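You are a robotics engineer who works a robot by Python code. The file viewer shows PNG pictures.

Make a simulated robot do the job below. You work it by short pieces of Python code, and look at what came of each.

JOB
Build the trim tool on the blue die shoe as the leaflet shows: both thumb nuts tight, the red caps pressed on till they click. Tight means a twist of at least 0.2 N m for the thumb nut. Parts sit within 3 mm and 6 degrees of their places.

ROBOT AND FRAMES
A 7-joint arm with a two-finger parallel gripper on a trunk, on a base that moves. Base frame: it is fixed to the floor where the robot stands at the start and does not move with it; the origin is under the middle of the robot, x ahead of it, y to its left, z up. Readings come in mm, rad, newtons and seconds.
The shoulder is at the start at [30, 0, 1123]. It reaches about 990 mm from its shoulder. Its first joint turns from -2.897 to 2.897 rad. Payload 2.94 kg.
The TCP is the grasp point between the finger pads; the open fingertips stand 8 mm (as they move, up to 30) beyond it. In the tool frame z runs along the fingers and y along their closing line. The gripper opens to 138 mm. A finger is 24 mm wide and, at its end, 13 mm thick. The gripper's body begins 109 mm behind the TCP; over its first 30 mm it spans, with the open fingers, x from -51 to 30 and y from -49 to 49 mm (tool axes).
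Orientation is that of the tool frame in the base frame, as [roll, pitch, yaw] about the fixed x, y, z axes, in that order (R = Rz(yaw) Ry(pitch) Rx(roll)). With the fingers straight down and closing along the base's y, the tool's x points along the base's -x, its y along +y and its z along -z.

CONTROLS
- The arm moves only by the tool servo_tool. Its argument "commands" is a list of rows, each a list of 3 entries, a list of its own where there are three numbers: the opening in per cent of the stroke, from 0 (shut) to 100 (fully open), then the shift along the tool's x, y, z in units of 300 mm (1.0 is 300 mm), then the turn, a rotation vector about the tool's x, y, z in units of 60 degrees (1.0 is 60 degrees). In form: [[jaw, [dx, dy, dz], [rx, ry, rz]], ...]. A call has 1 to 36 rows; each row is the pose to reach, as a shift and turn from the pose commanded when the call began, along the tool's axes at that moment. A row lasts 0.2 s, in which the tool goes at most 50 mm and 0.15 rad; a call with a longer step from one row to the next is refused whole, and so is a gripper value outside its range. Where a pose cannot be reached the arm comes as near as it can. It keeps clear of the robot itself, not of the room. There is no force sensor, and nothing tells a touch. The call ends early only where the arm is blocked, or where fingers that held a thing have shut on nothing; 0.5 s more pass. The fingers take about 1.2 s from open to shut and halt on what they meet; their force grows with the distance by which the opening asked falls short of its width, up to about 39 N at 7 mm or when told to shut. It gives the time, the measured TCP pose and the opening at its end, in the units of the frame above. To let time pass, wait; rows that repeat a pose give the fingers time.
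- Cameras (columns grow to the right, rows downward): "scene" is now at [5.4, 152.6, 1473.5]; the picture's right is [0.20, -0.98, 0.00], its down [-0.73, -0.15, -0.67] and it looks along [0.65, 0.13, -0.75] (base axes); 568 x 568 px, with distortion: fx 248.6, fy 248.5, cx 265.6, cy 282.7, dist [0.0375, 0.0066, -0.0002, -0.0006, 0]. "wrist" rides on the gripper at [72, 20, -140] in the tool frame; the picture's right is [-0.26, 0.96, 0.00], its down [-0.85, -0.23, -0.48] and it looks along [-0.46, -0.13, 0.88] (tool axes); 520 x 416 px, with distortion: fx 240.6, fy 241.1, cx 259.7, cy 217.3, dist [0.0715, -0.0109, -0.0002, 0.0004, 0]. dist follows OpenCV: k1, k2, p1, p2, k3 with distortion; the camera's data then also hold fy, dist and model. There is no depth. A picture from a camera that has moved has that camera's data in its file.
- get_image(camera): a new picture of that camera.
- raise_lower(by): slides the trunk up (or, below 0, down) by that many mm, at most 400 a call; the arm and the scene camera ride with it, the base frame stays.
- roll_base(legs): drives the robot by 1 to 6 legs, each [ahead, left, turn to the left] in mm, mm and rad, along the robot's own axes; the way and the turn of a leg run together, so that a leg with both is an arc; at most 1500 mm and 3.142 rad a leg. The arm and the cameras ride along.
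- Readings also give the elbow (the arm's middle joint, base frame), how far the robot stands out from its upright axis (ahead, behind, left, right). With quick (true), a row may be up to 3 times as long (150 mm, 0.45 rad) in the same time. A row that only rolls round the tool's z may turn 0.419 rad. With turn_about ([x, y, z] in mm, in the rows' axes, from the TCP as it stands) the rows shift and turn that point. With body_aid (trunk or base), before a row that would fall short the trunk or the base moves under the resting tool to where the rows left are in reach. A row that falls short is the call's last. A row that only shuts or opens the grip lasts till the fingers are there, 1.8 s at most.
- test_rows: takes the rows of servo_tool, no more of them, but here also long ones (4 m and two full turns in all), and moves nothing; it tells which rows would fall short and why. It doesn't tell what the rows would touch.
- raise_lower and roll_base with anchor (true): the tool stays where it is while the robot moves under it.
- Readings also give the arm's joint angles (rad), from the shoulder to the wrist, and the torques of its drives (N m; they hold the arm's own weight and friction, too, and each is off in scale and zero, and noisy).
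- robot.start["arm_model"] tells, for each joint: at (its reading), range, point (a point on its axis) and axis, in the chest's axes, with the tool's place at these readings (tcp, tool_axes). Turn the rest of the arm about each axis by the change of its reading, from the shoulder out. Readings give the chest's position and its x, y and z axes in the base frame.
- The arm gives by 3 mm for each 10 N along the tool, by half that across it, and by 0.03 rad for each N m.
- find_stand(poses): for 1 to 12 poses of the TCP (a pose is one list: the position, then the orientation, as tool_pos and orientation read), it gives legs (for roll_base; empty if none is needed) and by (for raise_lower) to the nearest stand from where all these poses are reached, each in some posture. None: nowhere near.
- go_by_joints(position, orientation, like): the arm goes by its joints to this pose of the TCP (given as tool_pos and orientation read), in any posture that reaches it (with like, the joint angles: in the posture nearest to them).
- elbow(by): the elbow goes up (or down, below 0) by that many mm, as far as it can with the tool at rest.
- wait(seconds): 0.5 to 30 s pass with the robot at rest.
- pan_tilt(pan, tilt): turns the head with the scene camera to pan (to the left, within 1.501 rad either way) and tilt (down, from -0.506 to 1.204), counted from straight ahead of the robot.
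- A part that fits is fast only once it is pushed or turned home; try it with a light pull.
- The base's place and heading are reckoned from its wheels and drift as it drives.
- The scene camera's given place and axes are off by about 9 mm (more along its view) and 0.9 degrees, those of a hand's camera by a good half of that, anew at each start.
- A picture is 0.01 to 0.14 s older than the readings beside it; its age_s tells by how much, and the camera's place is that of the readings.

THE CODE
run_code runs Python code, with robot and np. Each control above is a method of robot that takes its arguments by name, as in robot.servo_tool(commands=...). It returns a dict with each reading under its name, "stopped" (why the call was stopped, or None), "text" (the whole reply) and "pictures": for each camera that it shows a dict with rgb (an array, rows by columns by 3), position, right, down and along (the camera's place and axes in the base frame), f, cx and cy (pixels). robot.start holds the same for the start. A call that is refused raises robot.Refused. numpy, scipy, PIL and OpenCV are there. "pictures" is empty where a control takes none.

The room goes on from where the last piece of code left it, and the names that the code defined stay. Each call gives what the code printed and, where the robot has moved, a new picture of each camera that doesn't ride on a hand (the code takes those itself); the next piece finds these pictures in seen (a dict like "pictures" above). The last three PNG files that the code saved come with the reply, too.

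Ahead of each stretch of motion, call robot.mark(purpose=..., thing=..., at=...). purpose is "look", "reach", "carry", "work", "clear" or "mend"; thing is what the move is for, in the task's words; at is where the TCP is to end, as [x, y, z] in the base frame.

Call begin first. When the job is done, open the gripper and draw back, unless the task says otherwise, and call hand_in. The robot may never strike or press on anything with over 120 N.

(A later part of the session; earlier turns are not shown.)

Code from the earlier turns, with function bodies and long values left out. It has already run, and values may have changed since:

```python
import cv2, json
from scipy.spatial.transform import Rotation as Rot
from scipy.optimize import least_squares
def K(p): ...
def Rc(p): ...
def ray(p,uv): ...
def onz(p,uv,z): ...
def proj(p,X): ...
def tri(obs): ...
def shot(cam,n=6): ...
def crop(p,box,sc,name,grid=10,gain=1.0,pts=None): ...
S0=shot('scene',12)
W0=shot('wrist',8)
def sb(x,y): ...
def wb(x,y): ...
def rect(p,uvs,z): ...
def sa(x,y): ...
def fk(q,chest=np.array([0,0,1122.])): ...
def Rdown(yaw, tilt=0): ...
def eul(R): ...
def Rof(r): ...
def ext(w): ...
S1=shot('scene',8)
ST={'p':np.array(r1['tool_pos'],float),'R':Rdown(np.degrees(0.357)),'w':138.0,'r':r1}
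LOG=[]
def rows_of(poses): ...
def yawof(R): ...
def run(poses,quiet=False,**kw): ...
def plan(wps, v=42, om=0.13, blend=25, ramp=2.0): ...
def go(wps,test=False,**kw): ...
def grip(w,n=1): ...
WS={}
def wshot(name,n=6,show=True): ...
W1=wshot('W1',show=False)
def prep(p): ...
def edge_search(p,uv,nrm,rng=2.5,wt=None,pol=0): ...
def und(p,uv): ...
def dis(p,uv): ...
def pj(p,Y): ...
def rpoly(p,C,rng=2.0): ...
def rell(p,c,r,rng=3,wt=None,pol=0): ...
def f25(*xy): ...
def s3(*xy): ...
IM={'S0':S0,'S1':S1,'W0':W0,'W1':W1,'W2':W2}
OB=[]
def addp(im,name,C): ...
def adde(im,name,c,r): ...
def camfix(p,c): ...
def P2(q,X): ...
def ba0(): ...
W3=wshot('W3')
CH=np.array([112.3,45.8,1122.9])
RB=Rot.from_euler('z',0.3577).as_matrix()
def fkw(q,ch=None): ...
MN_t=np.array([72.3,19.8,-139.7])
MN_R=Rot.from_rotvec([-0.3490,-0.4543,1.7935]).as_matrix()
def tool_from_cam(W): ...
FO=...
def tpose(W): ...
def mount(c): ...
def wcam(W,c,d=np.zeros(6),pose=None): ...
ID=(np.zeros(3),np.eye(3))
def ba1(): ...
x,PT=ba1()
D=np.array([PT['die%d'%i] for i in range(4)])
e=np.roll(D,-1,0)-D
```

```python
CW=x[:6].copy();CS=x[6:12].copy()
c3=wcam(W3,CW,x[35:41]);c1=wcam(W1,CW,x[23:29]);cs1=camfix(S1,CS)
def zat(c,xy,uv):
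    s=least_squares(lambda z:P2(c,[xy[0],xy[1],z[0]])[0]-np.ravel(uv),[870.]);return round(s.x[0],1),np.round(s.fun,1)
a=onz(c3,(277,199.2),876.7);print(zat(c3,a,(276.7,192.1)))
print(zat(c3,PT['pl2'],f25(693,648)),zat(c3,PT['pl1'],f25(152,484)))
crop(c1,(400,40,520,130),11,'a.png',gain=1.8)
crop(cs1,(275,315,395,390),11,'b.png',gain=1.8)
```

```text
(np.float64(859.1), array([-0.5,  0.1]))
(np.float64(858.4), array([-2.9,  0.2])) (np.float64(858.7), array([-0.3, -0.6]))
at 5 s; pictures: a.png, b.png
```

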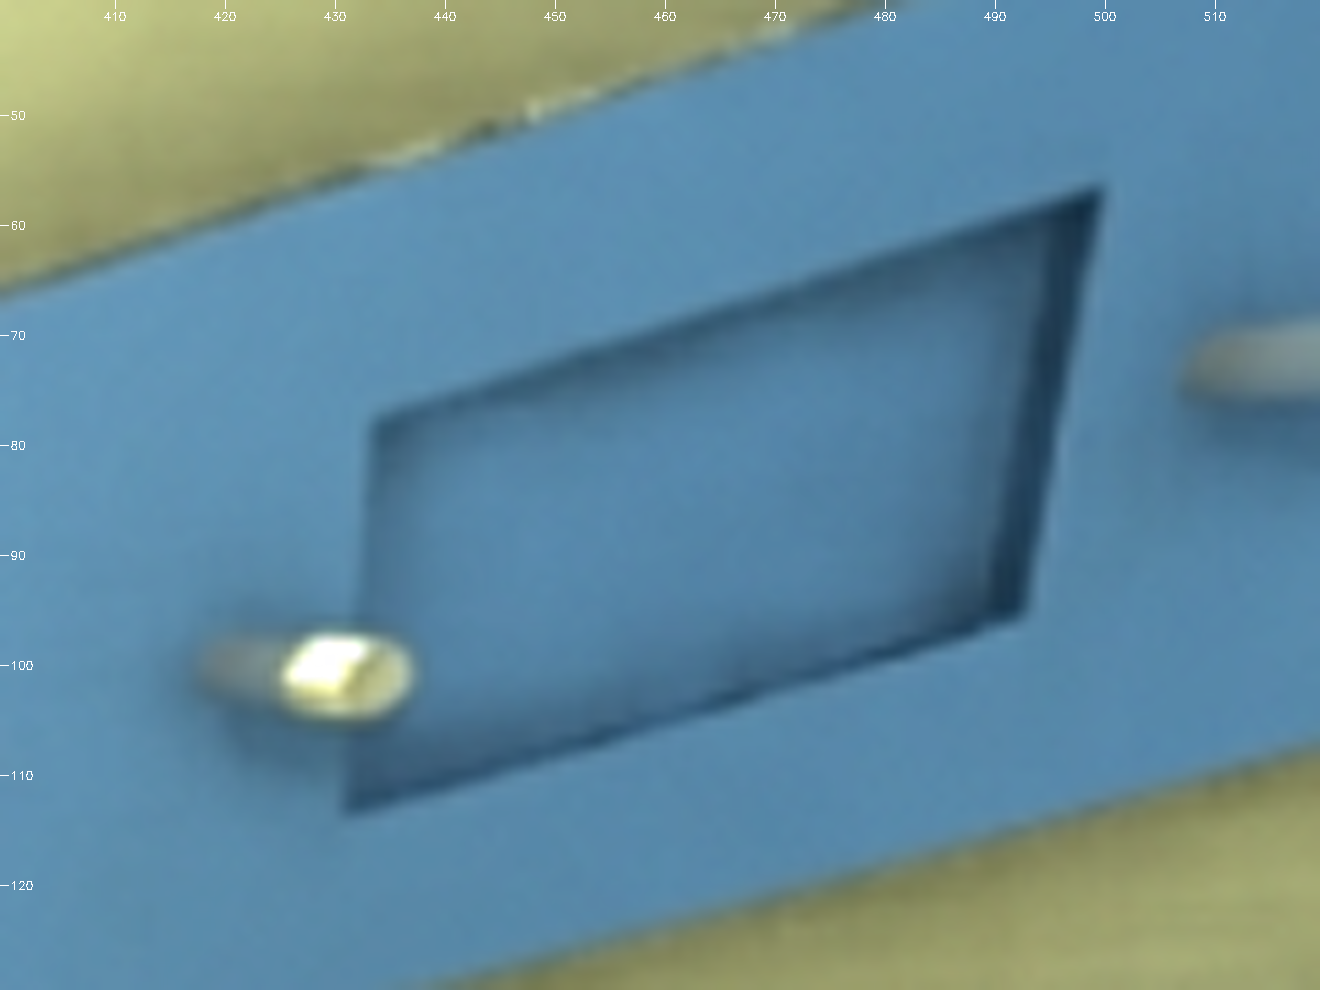

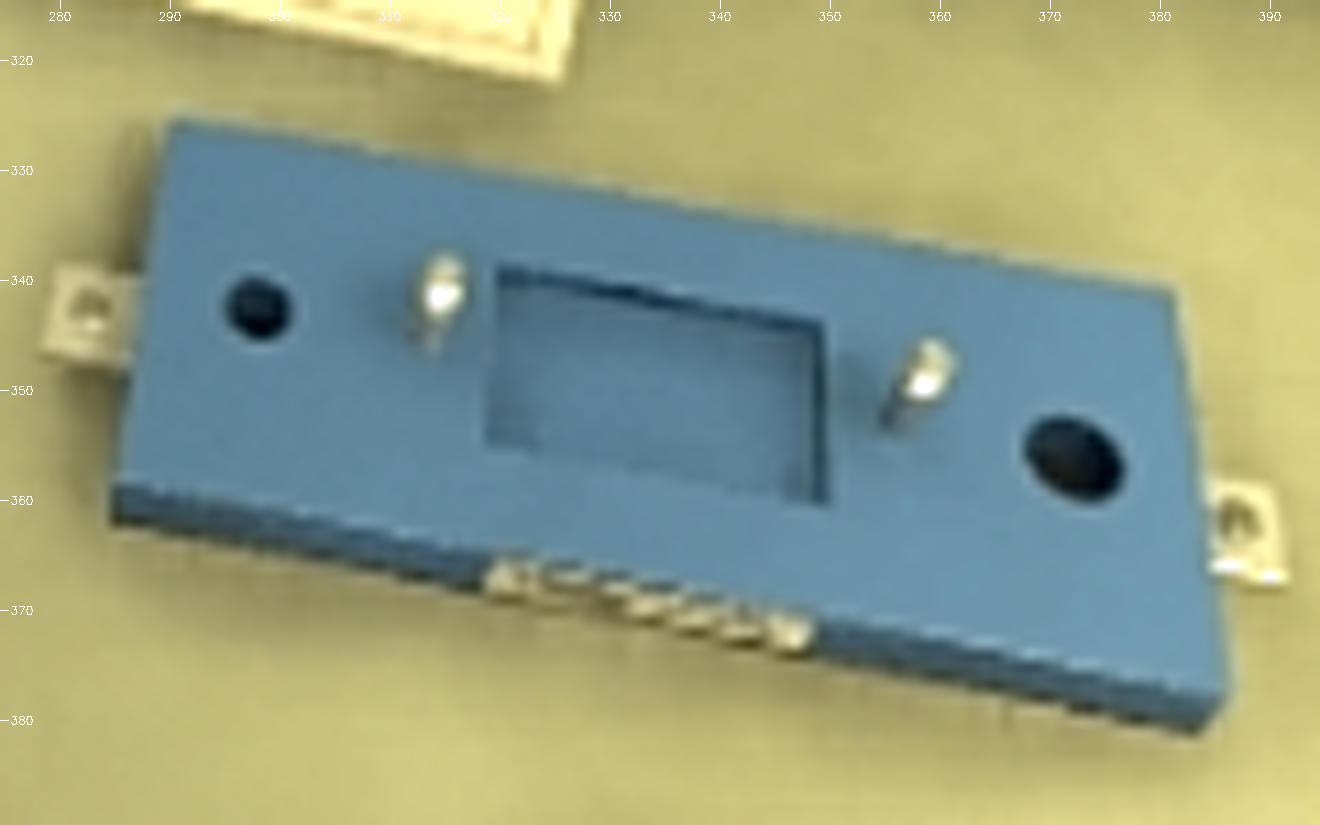

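```python
np.set_printoptions(precision=1,suppress=True,linewidth=160)
Pk=rect(c1,[(433.2,77.6),(500,56),(493,95.7),(430.7,113.8)],880.6)
print(zat(c1,onz(c1,(496.3,77),880.6),(492,77.3)))
Pk2=rect(cs1,[(350,360.5),(318.5,354.8),(319.7,338.5),(349.5,343.8)],880.6)
print(zat(cs1,onz(cs1,(334,341),880.6),(333.8,342.7)))
rect(cs1,[(386.3,378),(284.6,358.5),(289.8,325.2),(381.2,341)],880.6)
print('studR',tri([(c1,(433.5,101)),(cs1,(359.3,347))]),onz(c1,(421.5,100),880.6))
print('holeL',onz(cs1,(298,342.5),880.6),'holeR',onz(cs1,(372.2,356.1),880.6))
ZT=859
cs0=camfix(S0,CS);R_=Rot.from_rotvec([0,0,-x[14]/1000]).as_matrix();cs0['position']=R_@(cs0['position']-np.r_[x[12:14],0]);cs0['R']=R_@cs0['R'];cs0['right'],cs0['down'],cs0['along']=cs0['R'].T
print('leaf BR',onz(cs1,s3(678,427)[0],ZT),onz(c1,f25(1165,363)[0],ZT),'BL',onz(cs1,s3(278,344)[0],ZT))
print('leaf TR',tri([(cs1,s3(751,109)[0]),(cs0,(256.7,195.3))]),'TL',tri([(cs1,s3(288,44)[0]),(cs0,(96,202.5))]))
print('posts',tri([(cs1,(438.5,281.2)),(c1,(315.3,278.2))]),tri([(cs1,(410.5,277.7)),(c1,(359,269.7))]))
print('nutB',tri([(cs1,(372,258.2)),(c1,(376.3,295.2))]))
print('back rail',onz(c1,(425,291.2),ZT),onz(c1,(280,316),ZT))
```

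```text
c [418.1 213.2 880.6] len [77.4 47.4 77.5 47.1] ang [ 111.2   21.6  -69.  -158.5]
(np.float64(873.6), array([-0. , -0.1]))
 c [418.3 212.9 880.6] len [77.7 47.5 77.2 46.9] ang [ 111.5   20.1  -68.9 -159.3]
(np.float64(872.5), array([-0.4, -0.2]))
 c [417.3 213.4 880.6] len [242.9  99.9 242.6  99.2] ang [ 111.2   20.9  -68.9 -158.9]
studR (array([437.6, 162.7, 912.5]), [array([0.1, 0.2]), array([0. , 0.1])]) [437.4 164.9 880.6]
holeL [384.8 300.6 880.6] holeR [452.1 125.7 880.6]
leaf BR [499.4 267.3 859. ] [495.7 273.3 859. ] BL [368.4 668.7 859. ]
leaf TR (array([ 646.8,  314.4, 1117.7]), [array([ 0.1, -0. ]), array([-0.1,  0.1])]) TL (array([ 517.4,  721.1, 1116.7]), [array([0.1, 0. ]), array([-0.1, -0. ])])
posts (array([707.8,  51.2, 971.1]), [array([ 0. , -0.5]), array([-0.3, -0.8])]) (array([681.1, 116.5, 971.8]), [array([ 0. , -0.5]), array([-0.3, -0.8])])
nutB (array([828.6, 233.2, 873.2]), [array([-0. ,  0.1]), array([0.1, 0.2])])
back rail [815.  343.9 859. ] [940.7  30.4 859. ]
at 5 s; pictures: none, as the robot has not moved
```

```python
MEAS=[]  # (q, chest z, dp, drot) of readings against the joints' kinematics
def addmeas(q,p,R):
    pf,Rf=fkw(q); MEAS.append((np.array(q),np.r_[p-pf,Rot.from_matrix(R@Rf.T).as_rotvec()*1000]))
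def fused(q):
    q=np.array(q);Q=np.array([m[0] for m in MEAS]);Y=np.array([m[1] for m in MEAS]);sc=np.array([1,1,1,1,1,1,.5])
    kf=lambda A,B:4+2*np.exp(-(((A[:,None]-B[None])*sc)**2).sum(-1)/(2*1.0**2))
    k=kf(q[None],Q);Km=kf(Q,Q)
    o=np.r_[(k@np.linalg.solve(Km+.25*np.eye(len(Q)),Y[:,:3]))[0],(k@np.linalg.solve(Km+1.0*np.eye(len(Q)),Y[:,3:]))[0]]
    pf,Rf=fkw(q);return pf+o[:3],Rot.from_rotvec(o[3:]/1000).as_matrix()@Rf
for W in WS.values(): addmeas(W['q'],W['tp'],W['tR']);addmeas(W['q'],*tool_from_cam(W))
def F(a,n=1): return '['+' '.join(('%.'+str(n)+'f')%v for v in np.ravel(a))+']'
def now(): return fused(ST['r']['joint angles'])
def sync(): ST['p'],ST['R']=now()
def run(poses,free=True,**kw):
    r=robot.servo_tool(commands=rows_of(poses),**kw)
    ST['p'],ST['R'],ST['w']=np.array(poses[-1][0],float),poses[-1][1],poses[-1][2]; ST['r']=r; ST['free']=free
    if np.linalg.norm(np.array(r['chest position'])-CH)>1.0: print('CHEST MOVED',r['chest position']); CH[:]=r['chest position']
    if free: addmeas(r['joint angles'],np.array(r['tool_pos']),Rof(r))
    LOG.append((ST['p'].copy(),ST['R'].copy(),ST['w'],r)); p,R=now()
    rv=lambda R:Rot.from_matrix(R@ST['R'].T).as_rotvec()*1000
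    print('t',r['time_s'],'at',F(p),'yaw %.2f'%yawof(R),'w',r['gripper_width'],'| err',F(p-ST['p']),F(rv(R)),'| read err',F(np.array(r['tool_pos'])-ST['p']),F(rv(Rof(r))),'\n   q',r['joint angles'],'tq',r['joint torques'])
    if r['stopped']: print('STOPPED',r['stopped']); print(r['text'])
    return r
def go(wps,test=False,free=True,**kw):
    ps=plan(wps,**kw)
    if test: print(len(ps),robot.test_rows(commands=rows_of(ps))['text']); return ps
    return run(ps,free=free)
def grip(w,n=1,free=False): return run([(ST['p'],ST['R'],w)]*n,free=free)
def wshot(name,n=6,show=True):
    p=shot('wrist',n); p['tp']=np.array(ST['r']['tool_pos']); p['tR']=Rof(ST['r']); p['w']=ST['r']['gripper_width']; p['cp']=ST['p'].copy(); p['cR']=ST['R'].copy(); p['q']=ST['r']['joint angles']; WS[name]=p
    pc,Rcm=tool_from_cam(p)
    if ST.get('free',True): addmeas(p['q'],pc,Rcm)
    p['pose']=now(); print('   cam err',F(pc-ST['p']),F(Rot.from_matrix(Rcm@ST['R'].T).as_rotvec()*1000))
    if show: crop(p,(0,0,520,416),2.5,'w.png',grid=20,gain=1.3)
    return p
for W in WS.values(): W['pose']=fused(W['q'])
sync()
go([([567.3,14.7,898.3],Rdown(-33.3),62)],v=25)
W4=wshot('W4');c4=wcam(W4,CW)
C=rpoly(W4,P2(c4,D));rect(c4,C,876.7)
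```

```text
t 6.7 at [567.7 14.5 898.4] yaw -33.41 w 62.2 | err [0.4 -0.2 0.1] [6.3 -1.4 -2.0] | read err [0.1 0.2 -0.3] [6.9 0.3 -0.4] 
   q [0.152, 0.49, -0.37, 2.037, 0.291, 0.663, 0.229] tq [1.05, -10.62, -0.89, -4.0, 0.05, -0.17, -0.07]
   cam err [0.2 -0.4 -0.5] [8.1 0.2 -0.9]
 c [568.   14.  876.7] len [46.2 75.9 46.2 75.8] ang [  56.6  -33.4 -123.6  146.6]
at 7 s; pictures: scene, w.png
```

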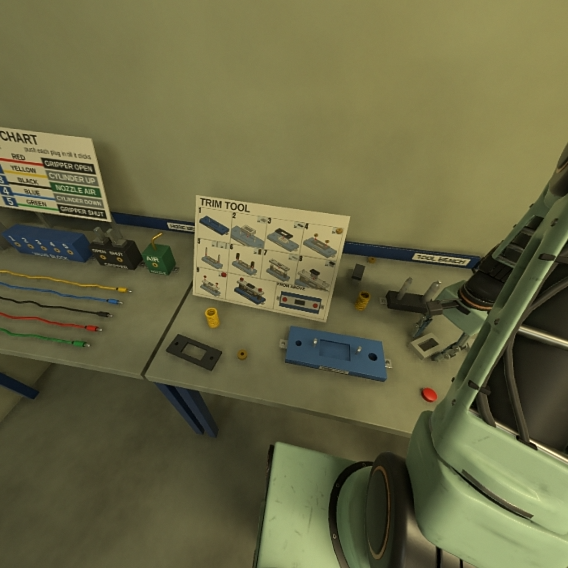

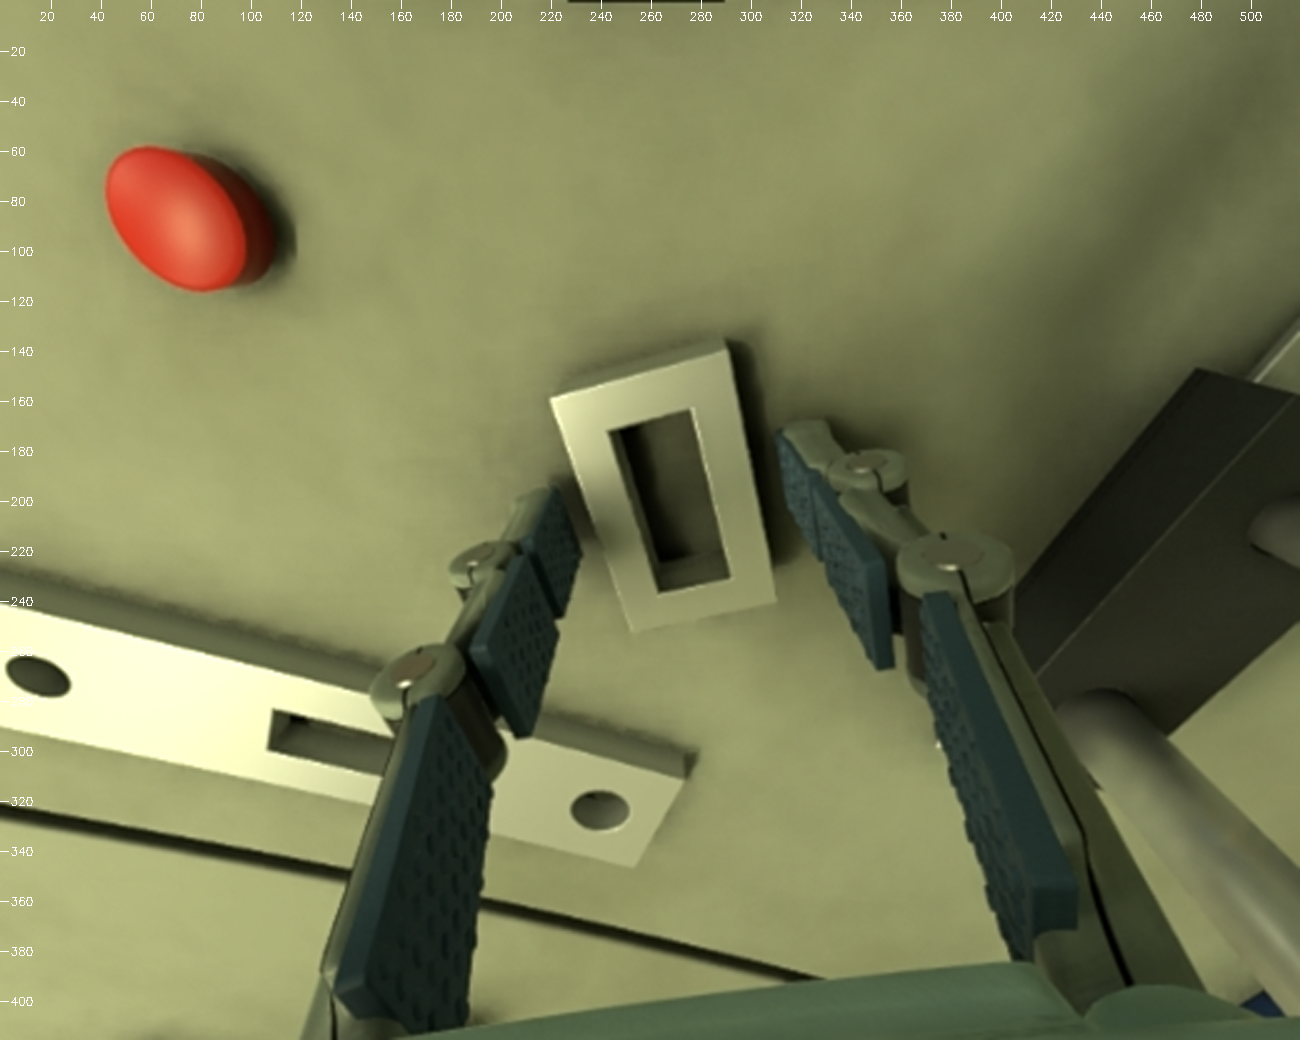

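```python
def sync(gp=1.0,gr=0.4):
    p,R=now(); ST['p']=ST['p']+gp*(p-ST['p']); ST['R']=Rot.from_rotvec(gr*Rot.from_matrix(R@ST['R'].T).as_rotvec()).as_matrix()@ST['R']
sync(.5,.5)
r=grip(36)
W5=wshot('W5',show=False);crop(W5,(180,110,360,280),6,'a.png',gain=1.3)
if 40<r['gripper_width']<49:
    robot.mark(purpose='carry',thing='die insert',at=[418.2,213,912])
    go([([567,15,975],Rdown(-36),36),([428,188,985],Rdown(-68.8),36)])
    W6=wshot('W6')
```

```text
t 7.4 at [567.6 14.6 898.1] yaw -33.30 w 45.8 | err [0.1 -0.0 -0.2] [4.3 -0.3 0.9] | read err [-0.2 0.1 -0.4] [3.5 0.8 -0.6] 
   q [0.154, 0.49, -0.368, 2.037, 0.291, 0.663, 0.227] tq [0.11, -10.99, -1.05, -4.46, 0.02, -0.15, 0.1]
   cam err [-0.1 -0.4 -0.5] [5.6 0.1 -0.1]
t 9.8 at [425.4 189.3 984.5] yaw -68.63 w 45.8 | err [-2.6 1.3 -0.5] [-2.1 -0.2 3.0] | read err [-2.5 1.4 -0.6] [-2.1 -0.2 2.2] 
   q [-0.415, 0.028, -0.342, 2.339, 0.01, 0.777, 1.621] tq [1.13, -5.83, -0.21, -5.67, 0.08, -0.01, -0.02]
   cam err [-3.1 0.4 -1.2] [-3.4 2.6 -0.2]
at 10 s; pictures: scene, a.png, w.png
```

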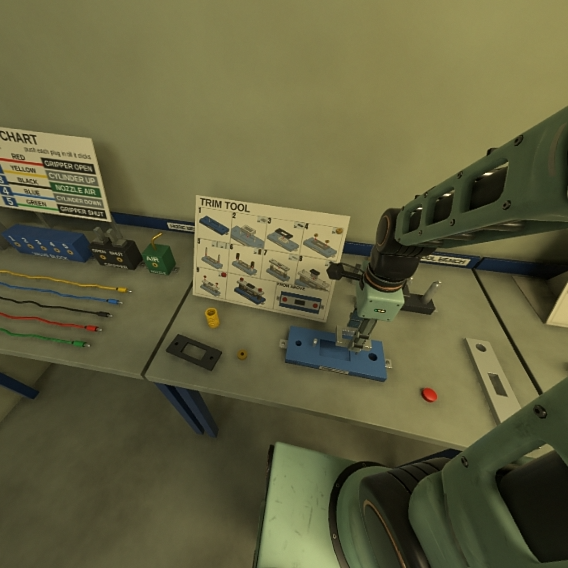

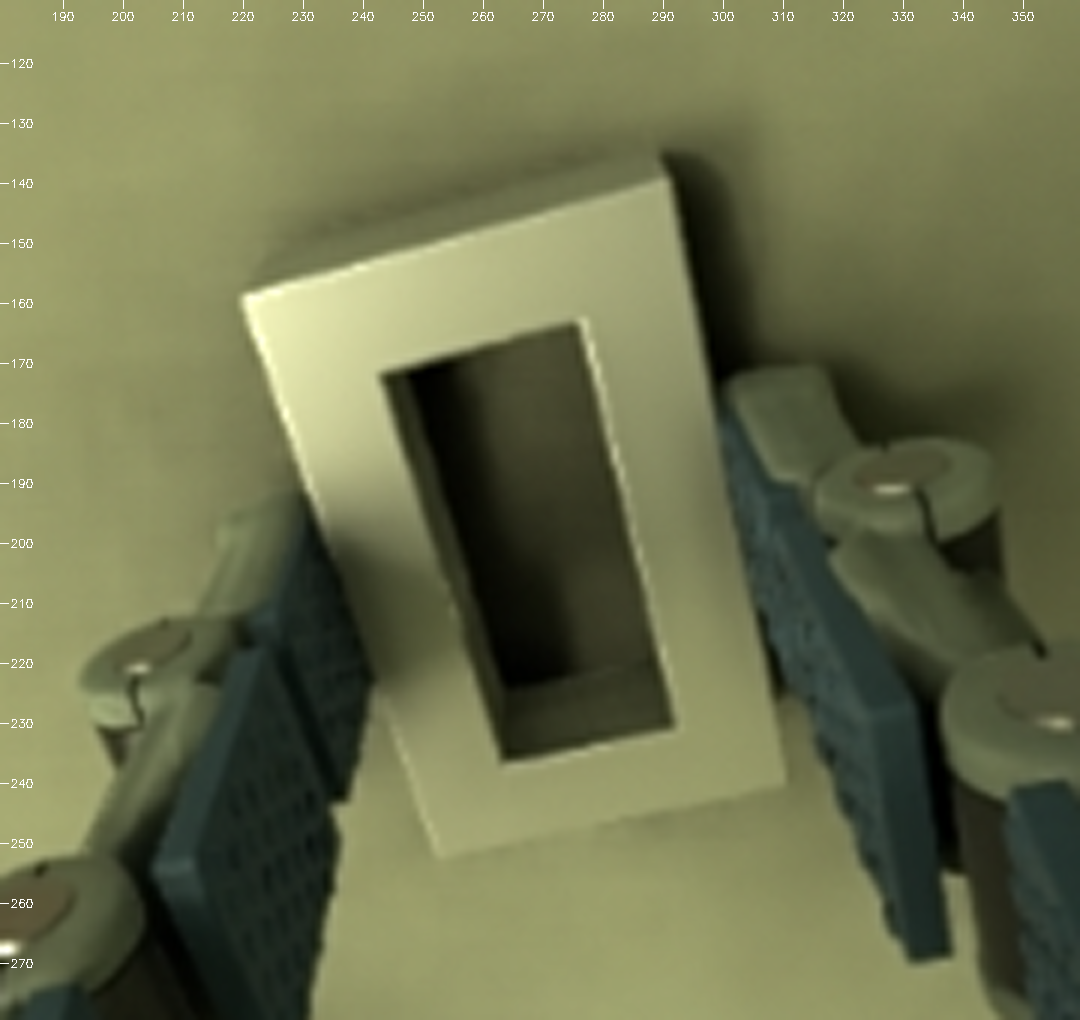

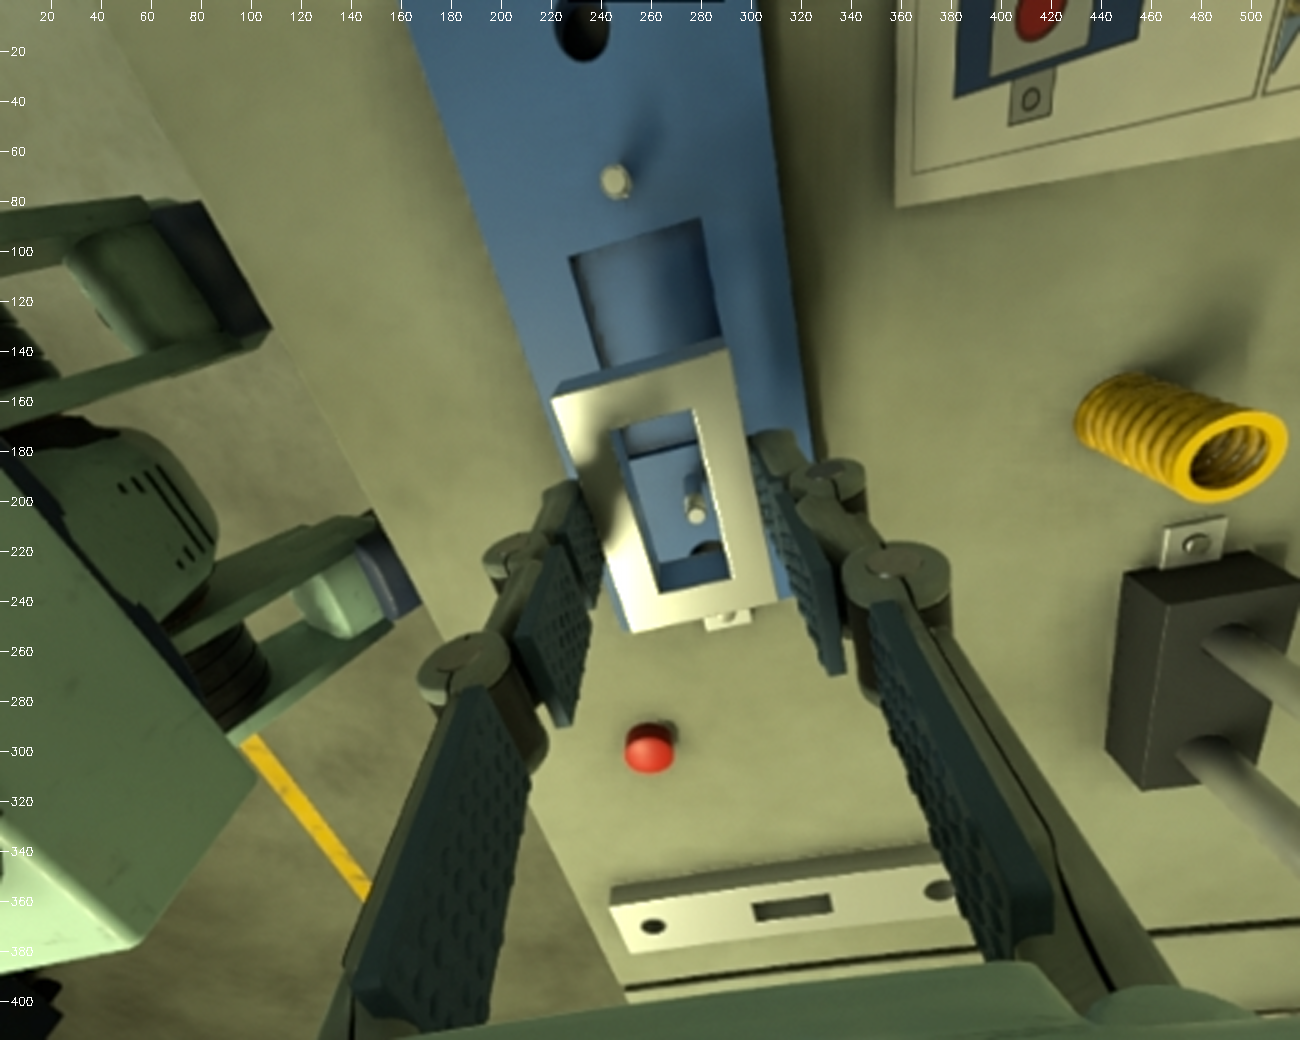

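```python
PAR={};PRI={}
def par(n,v,sd=50,mean=None):
    PAR[n]=np.array(v,float).ravel(); PRI[n]=(PAR[n].copy() if mean is None else np.array(mean,float),np.broadcast_to(np.array(sd,float),PAR[n].shape).copy())
par('cw',CW,[6,6,6,10,10,10],np.zeros(6)); par('cs',CS,[7,7,7,12,12,12],np.zeros(6)); par('fing',[27.7,12],[2,.3])
def cam(k,P=None,tool=False):
    P=PAR if P is None else P
    if k[0]=='S': return camfix(IM[k],P['cs'])
    if tool: return wcam(WS[k],P['cw'],pose=ID)
    return wcam(WS[k],P['cw'],P.get('d'+k,np.zeros(6)))
def loc(pose,L):
    a=np.radians(pose[3]);L=np.atleast_2d(L);return np.c_[pose[0]+L[:,0]*np.cos(a)-L[:,1]*np.sin(a),pose[1]+L[:,0]*np.sin(a)+L[:,1]*np.cos(a),pose[2]+L[:,2]]
def rectc(l,w,z=0,n=14,cx=0):
    C=np.array([[-l/2+cx,-w/2,z],[l/2+cx,-w/2,z],[l/2+cx,w/2,z],[-l/2+cx,w/2,z]]);s=np.linspace(.1,.9,n)[:,None]
    A=np.concatenate([C[i]+s*(C[(i+1)%4]-C[i]) for i in range(4)]);B=np.concatenate([C[i]+(s+.01)*(C[(i+1)%4]-C[i]) for i in range(4)]);return np.r_[A,B]
def circ(c,r,n=36,a0=0,a1=360):
    t=np.radians(np.linspace(a0,a1,n,endpoint=False));t=np.r_[t,t+.01];return np.array(c)[:3]+np.c_[r*np.cos(t),r*np.sin(t),0*t]
EO=[];PO=[]
def find(o,rng):
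    c=cam(o['k'],tool=o['tool']);X=o['fn'](PAR);n=len(X)//2;uv=P2(c,X);t=uv[n:]-uv[:n];t/=np.linalg.norm(t,axis=1)[:,None];uv=uv[:n];nr=np.c_[t[:,1],-t[:,0]]
    src=IM[o['k']] if o['k'][0]=='S' else WS[o['k']]
    E,g,ok=edge_search(src,uv,nr,rng,o['wt'],o['pol']); ok&=((X[:n]-c['position'])@c['R'][:,2]>20)
    for pg in o['ex']: ok&=np.array([cv2.pointPolygonTest(np.array(pg,np.float32),(float(a),float(b)),True)<-2 for a,b in uv])
    if o['sel'] is not None: m=np.zeros(n,bool);m[o['sel']]=True;ok&=m
    o['E'],o['n'],o['ok']=E,nr,ok
def eo(k,tag,fn,tool=False,ex=(),wt=None,pol=0,rng=2.5,sd=0.5,sel=None):
    if k[0]=='W' and not tool and 'd'+k not in PAR: par('d'+k,np.zeros(6),[.3,.3,.3,.9,.9,.9])
    EO[:]=[o for o in EO if (o['k'],o['tag'])!=(k,tag)]
    o=dict(k=k,tag=tag,fn=fn,tool=tool,ex=ex,wt=wt,pol=pol,sd=sd,sel=sel);find(o,rng);EO.append(o);return o
def po(k,tag,fn,uv,tool=False,sd=0.5):
    if k[0]=='W' and not tool and 'd'+k not in PAR: par('d'+k,np.zeros(6),[.3,.3,.3,.9,.9,.9])
    PO[:]=[o for o in PO if (o['k'],o['tag'])!=(k,tag)];PO.append(dict(k=k,tag=tag,fn=fn,uv=np.ravel(uv),tool=tool,sd=sd))
class Tr(dict):
    def __init__(s,d): super().__init__(d);s.used=set()
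    def __getitem__(s,k): s.used.add(k);return super().__getitem__(k)
    def get(s,k,d=None): s.used.add(k);return super().get(k,d)
def ores(o,P,cache=None):
    key=(o['k'],o['tool'])
    if cache is None: c=cam(o['k'],P,o['tool'])
    else:
        if key not in cache: cache[key]=cam(o['k'],P,o['tool'])
        c=cache[key]
    if 'uv' in o: return (P2(c,o['fn'](P))[0]-o['uv'])/o['sd']
    X=o['fn'](P);X=X[:len(X)//2][o['ok']];return ((P2(c,X)-o['E'][o['ok']])*o['n'][o['ok']]).sum(1)/o['sd']
def solve(names=None,its=2,show=None,rng=1.5):
    names=list(PAR) if names is None else names; obs=[]
    for o in EO+PO:
        t=Tr(PAR);ores(o,t);o['dep']=t.used
        if t.used&set(names): obs.append(o)
    idx={};i=0
    for n in names: idx[n]=slice(i,i+len(PAR[n]));i+=len(PAR[n])
    mu=np.concatenate([PRI[n][0] for n in names]);sg=np.concatenate([PRI[n][1] for n in names])
    for it in range(its):
        if it:
            for o in obs:
                if 'E' in o: find(o,rng)
        for gn in range(4):
            ca={};r0=[ores(o,PAR,ca) for o in obs];off=np.r_[0,np.cumsum([len(r) for r in r0])];J=np.zeros((off[-1],i))
            for n in names:
                for j in range(len(PAR[n])):
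                    P=dict(PAR);P[n]=PAR[n].copy();P[n][j]+=.01;ca={}
                    for m,o in enumerate(obs):
                        if n in o['dep']: J[off[m]:off[m+1],idx[n].start+j]=(ores(o,P,ca)-r0[m])/.01
            r=np.concatenate(r0);xx=np.concatenate([PAR[n] for n in names]);dx=0*xx
            for k in range(6):
                w=1/(1+((r+J@dx)/(3. if (gn==0 and it==0) else 1.))**2);H=J.T@(J*w[:,None])+np.diag(1/sg**2);dx=-np.linalg.solve(H,J.T@(w*r)+(xx-mu)/sg**2)
            for n in names: PAR[n]=PAR[n]+dx[idx[n]]
            if np.abs(dx).max()<.02: break
    sd=np.sqrt(np.diag(np.linalg.inv(H)))
    print('median res px %.2f'%(np.median(np.abs(r))*.5))
    for n in (show or [n for n in names if n[:2]!='dW']): print(' ',n,F(PAR[n],2),'+-',F(sd[idx[n]],2))
def over(k,box,sc,name,gain=1.4,extra=None):
    pts=[]
    for o in EO:
        if o['k']==k: X=o['fn'](PAR);pts+=list(P2(cam(k,tool=o['tool']),X[:len(X)//2])[o['ok']])
    if extra is not None: pts+=list(extra)
    crop(cam(k),box,sc,name,gain=gain,pts=pts,grid=10 if sc>3 else 20)
for i,(w,sx,sy,uv) in enumerate(FO): po('W1','f%d'%i,lambda P,w=w,sx=sx,sy=sy:[sx*P['fing'][1],sy*w/2,8 if w>100 else P['fing'][0]],uv,tool=True)
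par('die',[567.5,14.5,876.7,-33.3]);par('dies',[76,46.2,50,22]);par('pl',[546.5,-132.3,872,20.9]);par('pls',[236,54,94,7.5,9.5]);par('sh',[418.2,213,880.6,111.1]);par('shs',[243,100,77.5,47.4]);par('hol',[94,7.5,9.5]);par('stud',[52,32,4])
f_die=lambda P:loc(P['die'],rectc(*P['dies'][:2]));f_pl=lambda P:loc(P['pl'],rectc(*P['pls'][:2],n=20))
f_hn=lambda P:loc(P['pl'],circ([-P['pls'][2],0,0],P['pls'][3]));f_hf=lambda P:loc(P['pl'],circ([P['pls'][2],0,0],P['pls'][4]))
f_sh=lambda P:loc(P['sh'],rectc(*P['shs'][:2],n=24));f_pk=lambda P:loc(P['sh'],rectc(*P['shs'][2:]))
f_hL=lambda P:loc(P['sh'],circ([P['hol'][0],0,0],P['hol'][1]));f_hR=lambda P:loc(P['sh'],circ([-P['hol'][0],0,0],P['hol'][2]))
fl68=f25(548,485,578,557,500,800,460,1030,310,1030,350,680,430,560,500,495)
for k in('W1','W2','W3','W4','S1'):
    eo(k,'die',f_die,ex=[fl68+[4,0]] if k=='W4' else []);eo(k,'pl',f_pl,ex=[fl68,fl68+[5,0]] if k in('W2','W3','W4') else [[(490,445),(560,420),(560,470)]] if k=='S1' else []);eo(k,'hn',f_hn);eo(k,'hf',f_hf)
for k in('W1','S1'): eo(k,'sh',f_sh);eo(k,'pk',f_pk,sd=1);eo(k,'hR',f_hR)
eo('S1','hL',f_hL);eo('W2','sh',f_sh);eo('W2','hR',f_hR)
held=f25(548,385,725,335,750,425,860,440,960,600,800,610,630,640,480,580,540,480,572,470)
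eo('W6','sh',f_sh,ex=[held]);eo('W6','pk',f_pk,ex=[held]);eo('W6','pk2',f_pk,sel=range(46,54));eo('W6','hL',f_hL);eo('W6','hn',f_hn)
par('dh',[0,0,21.4,0]);eo('W6','dh',lambda P:loc(P['dh'],rectc(*P['dies'][:2])),tool=True)
solve();print(PAR['dW6'])
over('W6',(150,0,350,270),5,'a.png')
```

```text
median res px 0.10
  cw [-2.53 -5.86 9.05 13.97 1.53 -3.21] +- [0.25 0.25 0.32 1.08 1.10 1.46]
  cs [-11.98 -3.38 3.09 6.88 4.36 -5.96] +- [1.55 1.37 1.65 2.00 2.38 1.67]
  fing [27.69 11.96] +- [0.54 0.13]
  die [567.62 14.46 876.74 -33.37] +- [0.26 0.23 0.57 0.15]
  dies [75.95 46.22 50.00 22.00] +- [0.19 0.13 50.00 50.00]
  pl [546.60 -132.39 872.55 20.79] +- [0.36 0.33 0.54 0.09]
  pls [235.36 53.82 93.89 8.58 10.98] +- [0.34 0.15 0.14 0.05 0.06]
  sh [418.63 213.39 879.77 111.10] +- [0.32 0.32 0.55 0.09]
  shs [243.66 99.95 77.50 47.46] +- [0.37 0.20 0.22 0.24]
  hol [93.93 8.18 10.55] +- [0.16 0.09 0.09]
  stud [52.00 32.00 4.00] +- [50.00 50.00 50.00]
  dh [-1.02 -0.30 21.99 -0.09] +- [0.27 0.15 0.56 0.22]
[ 0.1 -0.1 -0.2  0.  -0.1  0.4]
at 10 s; pictures: a.png
```

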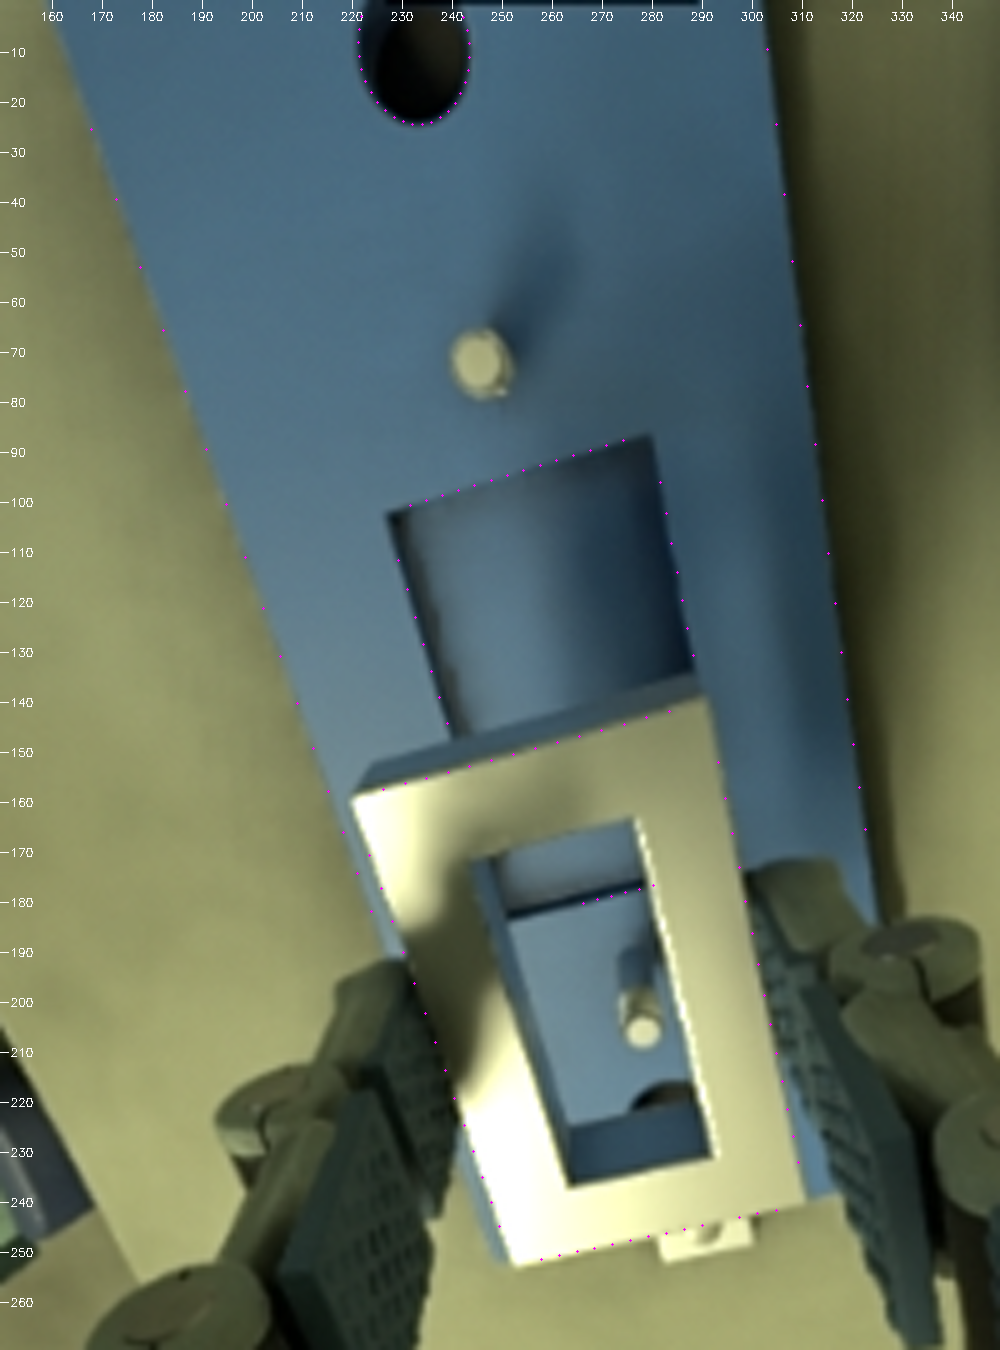

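```python
def tcp_for(target,inhand,R): return np.array(target,float)-R@np.array(inhand,float)
Rt=Rdown(-68.9-0.09); sync()
pt=tcp_for([418.63,213.39,879.8+4],[-1.02,-.3,39.5],Rt)
go([(pt+[0,0,35],Rt,36),(pt,Rt,36)],v=25,blend=12)
W7=wshot('W7')
eo('W7','sh',f_sh,ex=[held]);eo('W7','hL',f_hL);eo('W7','dh',lambda P:loc(P['dh'],rectc(*P['dies'][:2])),tool=True)
solve(show=['cw','sh','dh','dW7'])
def toshoe(X):
    a=np.radians(PAR['sh'][3]);d=np.array(X)-PAR['sh'][:3];return np.array([d[0]*np.cos(a)+d[1]*np.sin(a),-d[0]*np.sin(a)+d[1]*np.cos(a),d[2]])
p,R=cam('W7')['T'];print('die bottom in shoe',F(toshoe(p+R@(PAR['dh'][:3]+[0,0,17.5])),2),yawof(R))
```

```text
t 11.2 at [420.8 214.4 923.4] yaw -69.21 w 45.8 | err [2.2 -0.0 0.1] [2.6 -5.1 -3.8] | read err [2.4 -0.5 0.5] [3.6 -6.7 -3.5] 
   q [-0.429, 0.194, -0.291, 2.381, 0.101, 0.571, 1.623] tq [0.39, -8.09, -0.47, -4.29, -0.06, -0.16, 0.08]
   cam err [2.4 -0.0 0.7] [1.8 -3.9 -4.3]
median res px 0.10
  cw [-2.59 -5.87 9.04 13.84 1.80 -2.95] +- [0.23 0.24 0.32 0.99 0.96 1.27]
  sh [418.70 213.35 880.15 111.07] +- [0.25 0.26 0.44 0.08]
  dh [-0.93 -0.21 21.74 -0.03] +- [0.25 0.14 0.51 0.16]
  dW7 [-0.05 0.06 -0.13 0.04 0.16 0.00] +- [0.21 0.22 0.23 0.84 0.87 0.78]
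die bottom in shoe [-0.58 -2.36 4.07] -69.21546061905231
at 11 s; pictures: scene, w.png
```

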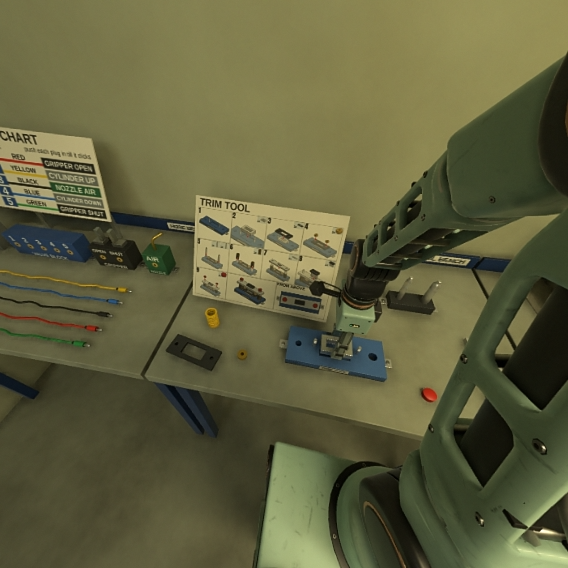

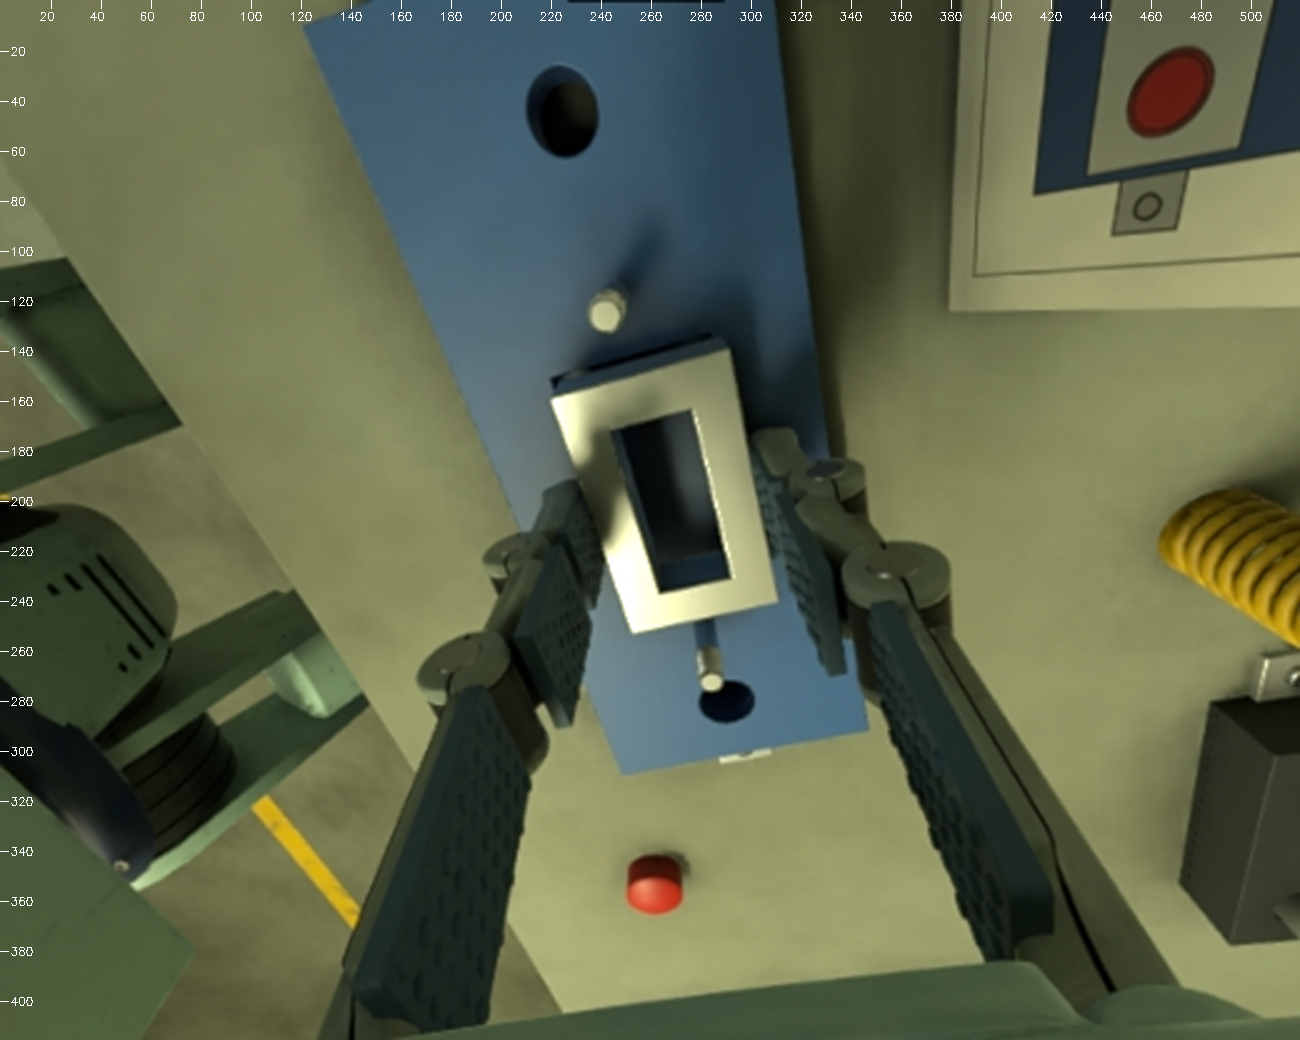

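```python
def shoe(u,n=0,z=0): return loc(PAR['sh'],[u,n,z])[0]
def tipnow(inh,d=None):
    p,R=now(); return p+R@np.array(inh)+(0 if d is None else PAR['d'+d][:3])
def nudge(target,inh,d=None,Rgoal=None,v=10,free=True,gr=0.7,w=None):
    # shift the commanded pose so that the held point inh comes to target
    p,R=now(); dR=np.eye(3) if Rgoal is None else Rot.from_rotvec(gr*Rot.from_matrix(Rgoal@R.T).as_rotvec()).as_matrix()
    cur=p+dR@R@np.array(inh)+(0 if d is None else PAR['d'+d][:3])
    r=go([(ST['p']+np.array(target)-cur,dR@ST['R'],ST['w'] if w is None else w)],v=v,free=free,ramp=1.0)
    e=toshoe(tipnow(inh,d));print('   tip in shoe',F(e,2),'tilt',F(now()[1][:2,2]*1000));return e
inh=PAR['dh'][:3]+[0,0,17.5]
e=nudge(shoe(0,0,1.5),inh,'W7',Rdown(-68.95))
if np.abs(e[:2]).max()<0.55:
    e=nudge(shoe(0,0,-7.5),inh,'W7',free=False,v=4)
W8=wshot('W8')
```

```text
t 11.9 at [419.7 213.3 921.2] yaw -69.33 w 45.8 | err [3.4 -0.9 0.5] [0.4 -2.0 -9.2] | read err [3.5 -1.7 0.9] [0.6 -3.3 -7.7] 
   q [-0.428, 0.202, -0.291, 2.381, 0.105, 0.571, 1.621] tq [0.77, -8.33, -0.21, -4.46, 0.08, -0.21, -0.01]
   tip in shoe [-1.28 -0.59 1.73] tilt [-1.4 -1.3]
   cam err [3.4 -0.8 0.6] [-0.3 -0.4 -7.6]
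at 12 s; pictures: scene, w.png
```

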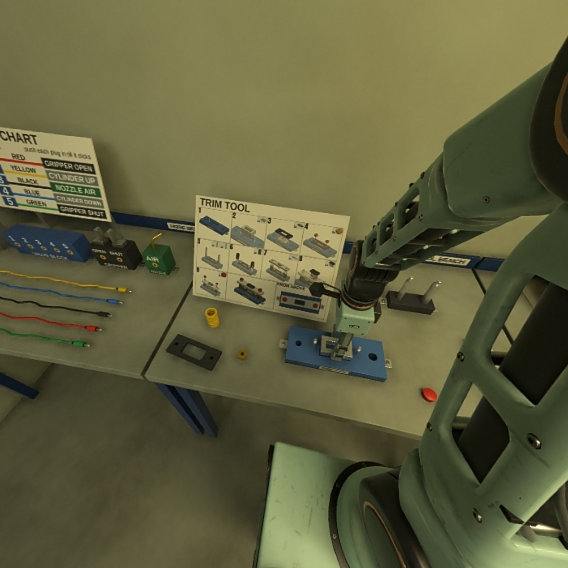

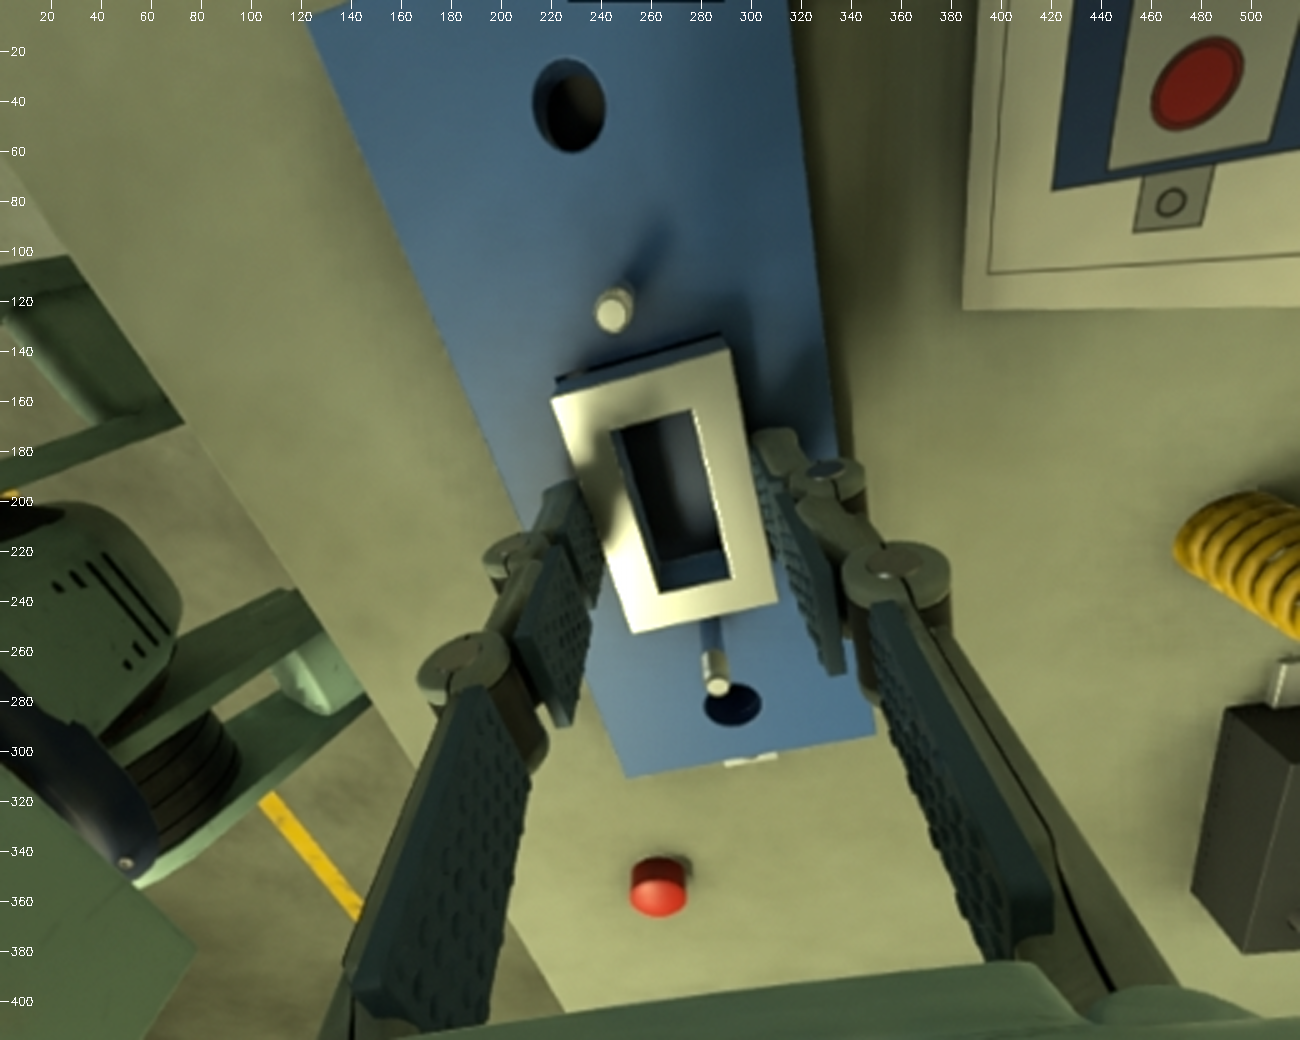

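```python
eo('W8','sh',f_sh,ex=[held]);eo('W8','hL',f_hL);eo('W8','hR',f_hR);solve(['dW8'])
print(F(toshoe(tipnow(inh,'W8')),2))
e=nudge(shoe(0,0,0.8),inh,'W8',Rdown(-68.95),gr=0.4)
if np.abs(e[:2]).max()<0.6:
    e=nudge(shoe(0,0,-7.5),inh,'W8',free=False,v=4)
W9=wshot('W9',show=False);crop(W9,(180,90,360,320),5,'a.png',gain=1.5)
```

```text
median res px 0.11
[-0.87 -0.34 1.44]
t 12.5 at [419.1 214.2 921.3] yaw -68.70 w 45.8 | err [3.5 -0.7 1.2] [-0.7 -1.0 -0.7] | read err [3.7 -0.8 1.6] [0.2 -0.3 -0.3] 
   q [-0.429, 0.202, -0.288, 2.381, 0.103, 0.571, 1.616] tq [0.17, -7.88, -0.25, -4.59, -0.09, -0.13, 0.12]
   tip in shoe [0.15 -0.15 1.47] tilt [-1.7 -1.8]
CHEST MOVED [111.9, 45.5, 1124.2]
t 13.5 at [420.3 215.2 919.7] yaw -68.74 w 45.8 | err [4.8 0.5 8.6] [5.6 -7.2 -1.4] | read err [3.4 0.1 7.0] [5.2 -10.3 -0.3] 
   q [-0.424, 0.209, -0.284, 2.384, 0.113, 0.553, 1.607] tq [0.7, -2.85, -0.21, -2.89, 0.2, -0.78, -0.02]
   tip in shoe [0.77 -1.87 -0.08] tilt [4.5 4.5]
   cam err [2.6 0.3 7.3] [4.7 -6.0 -1.3]
at 14 s; pictures: scene, a.png
```

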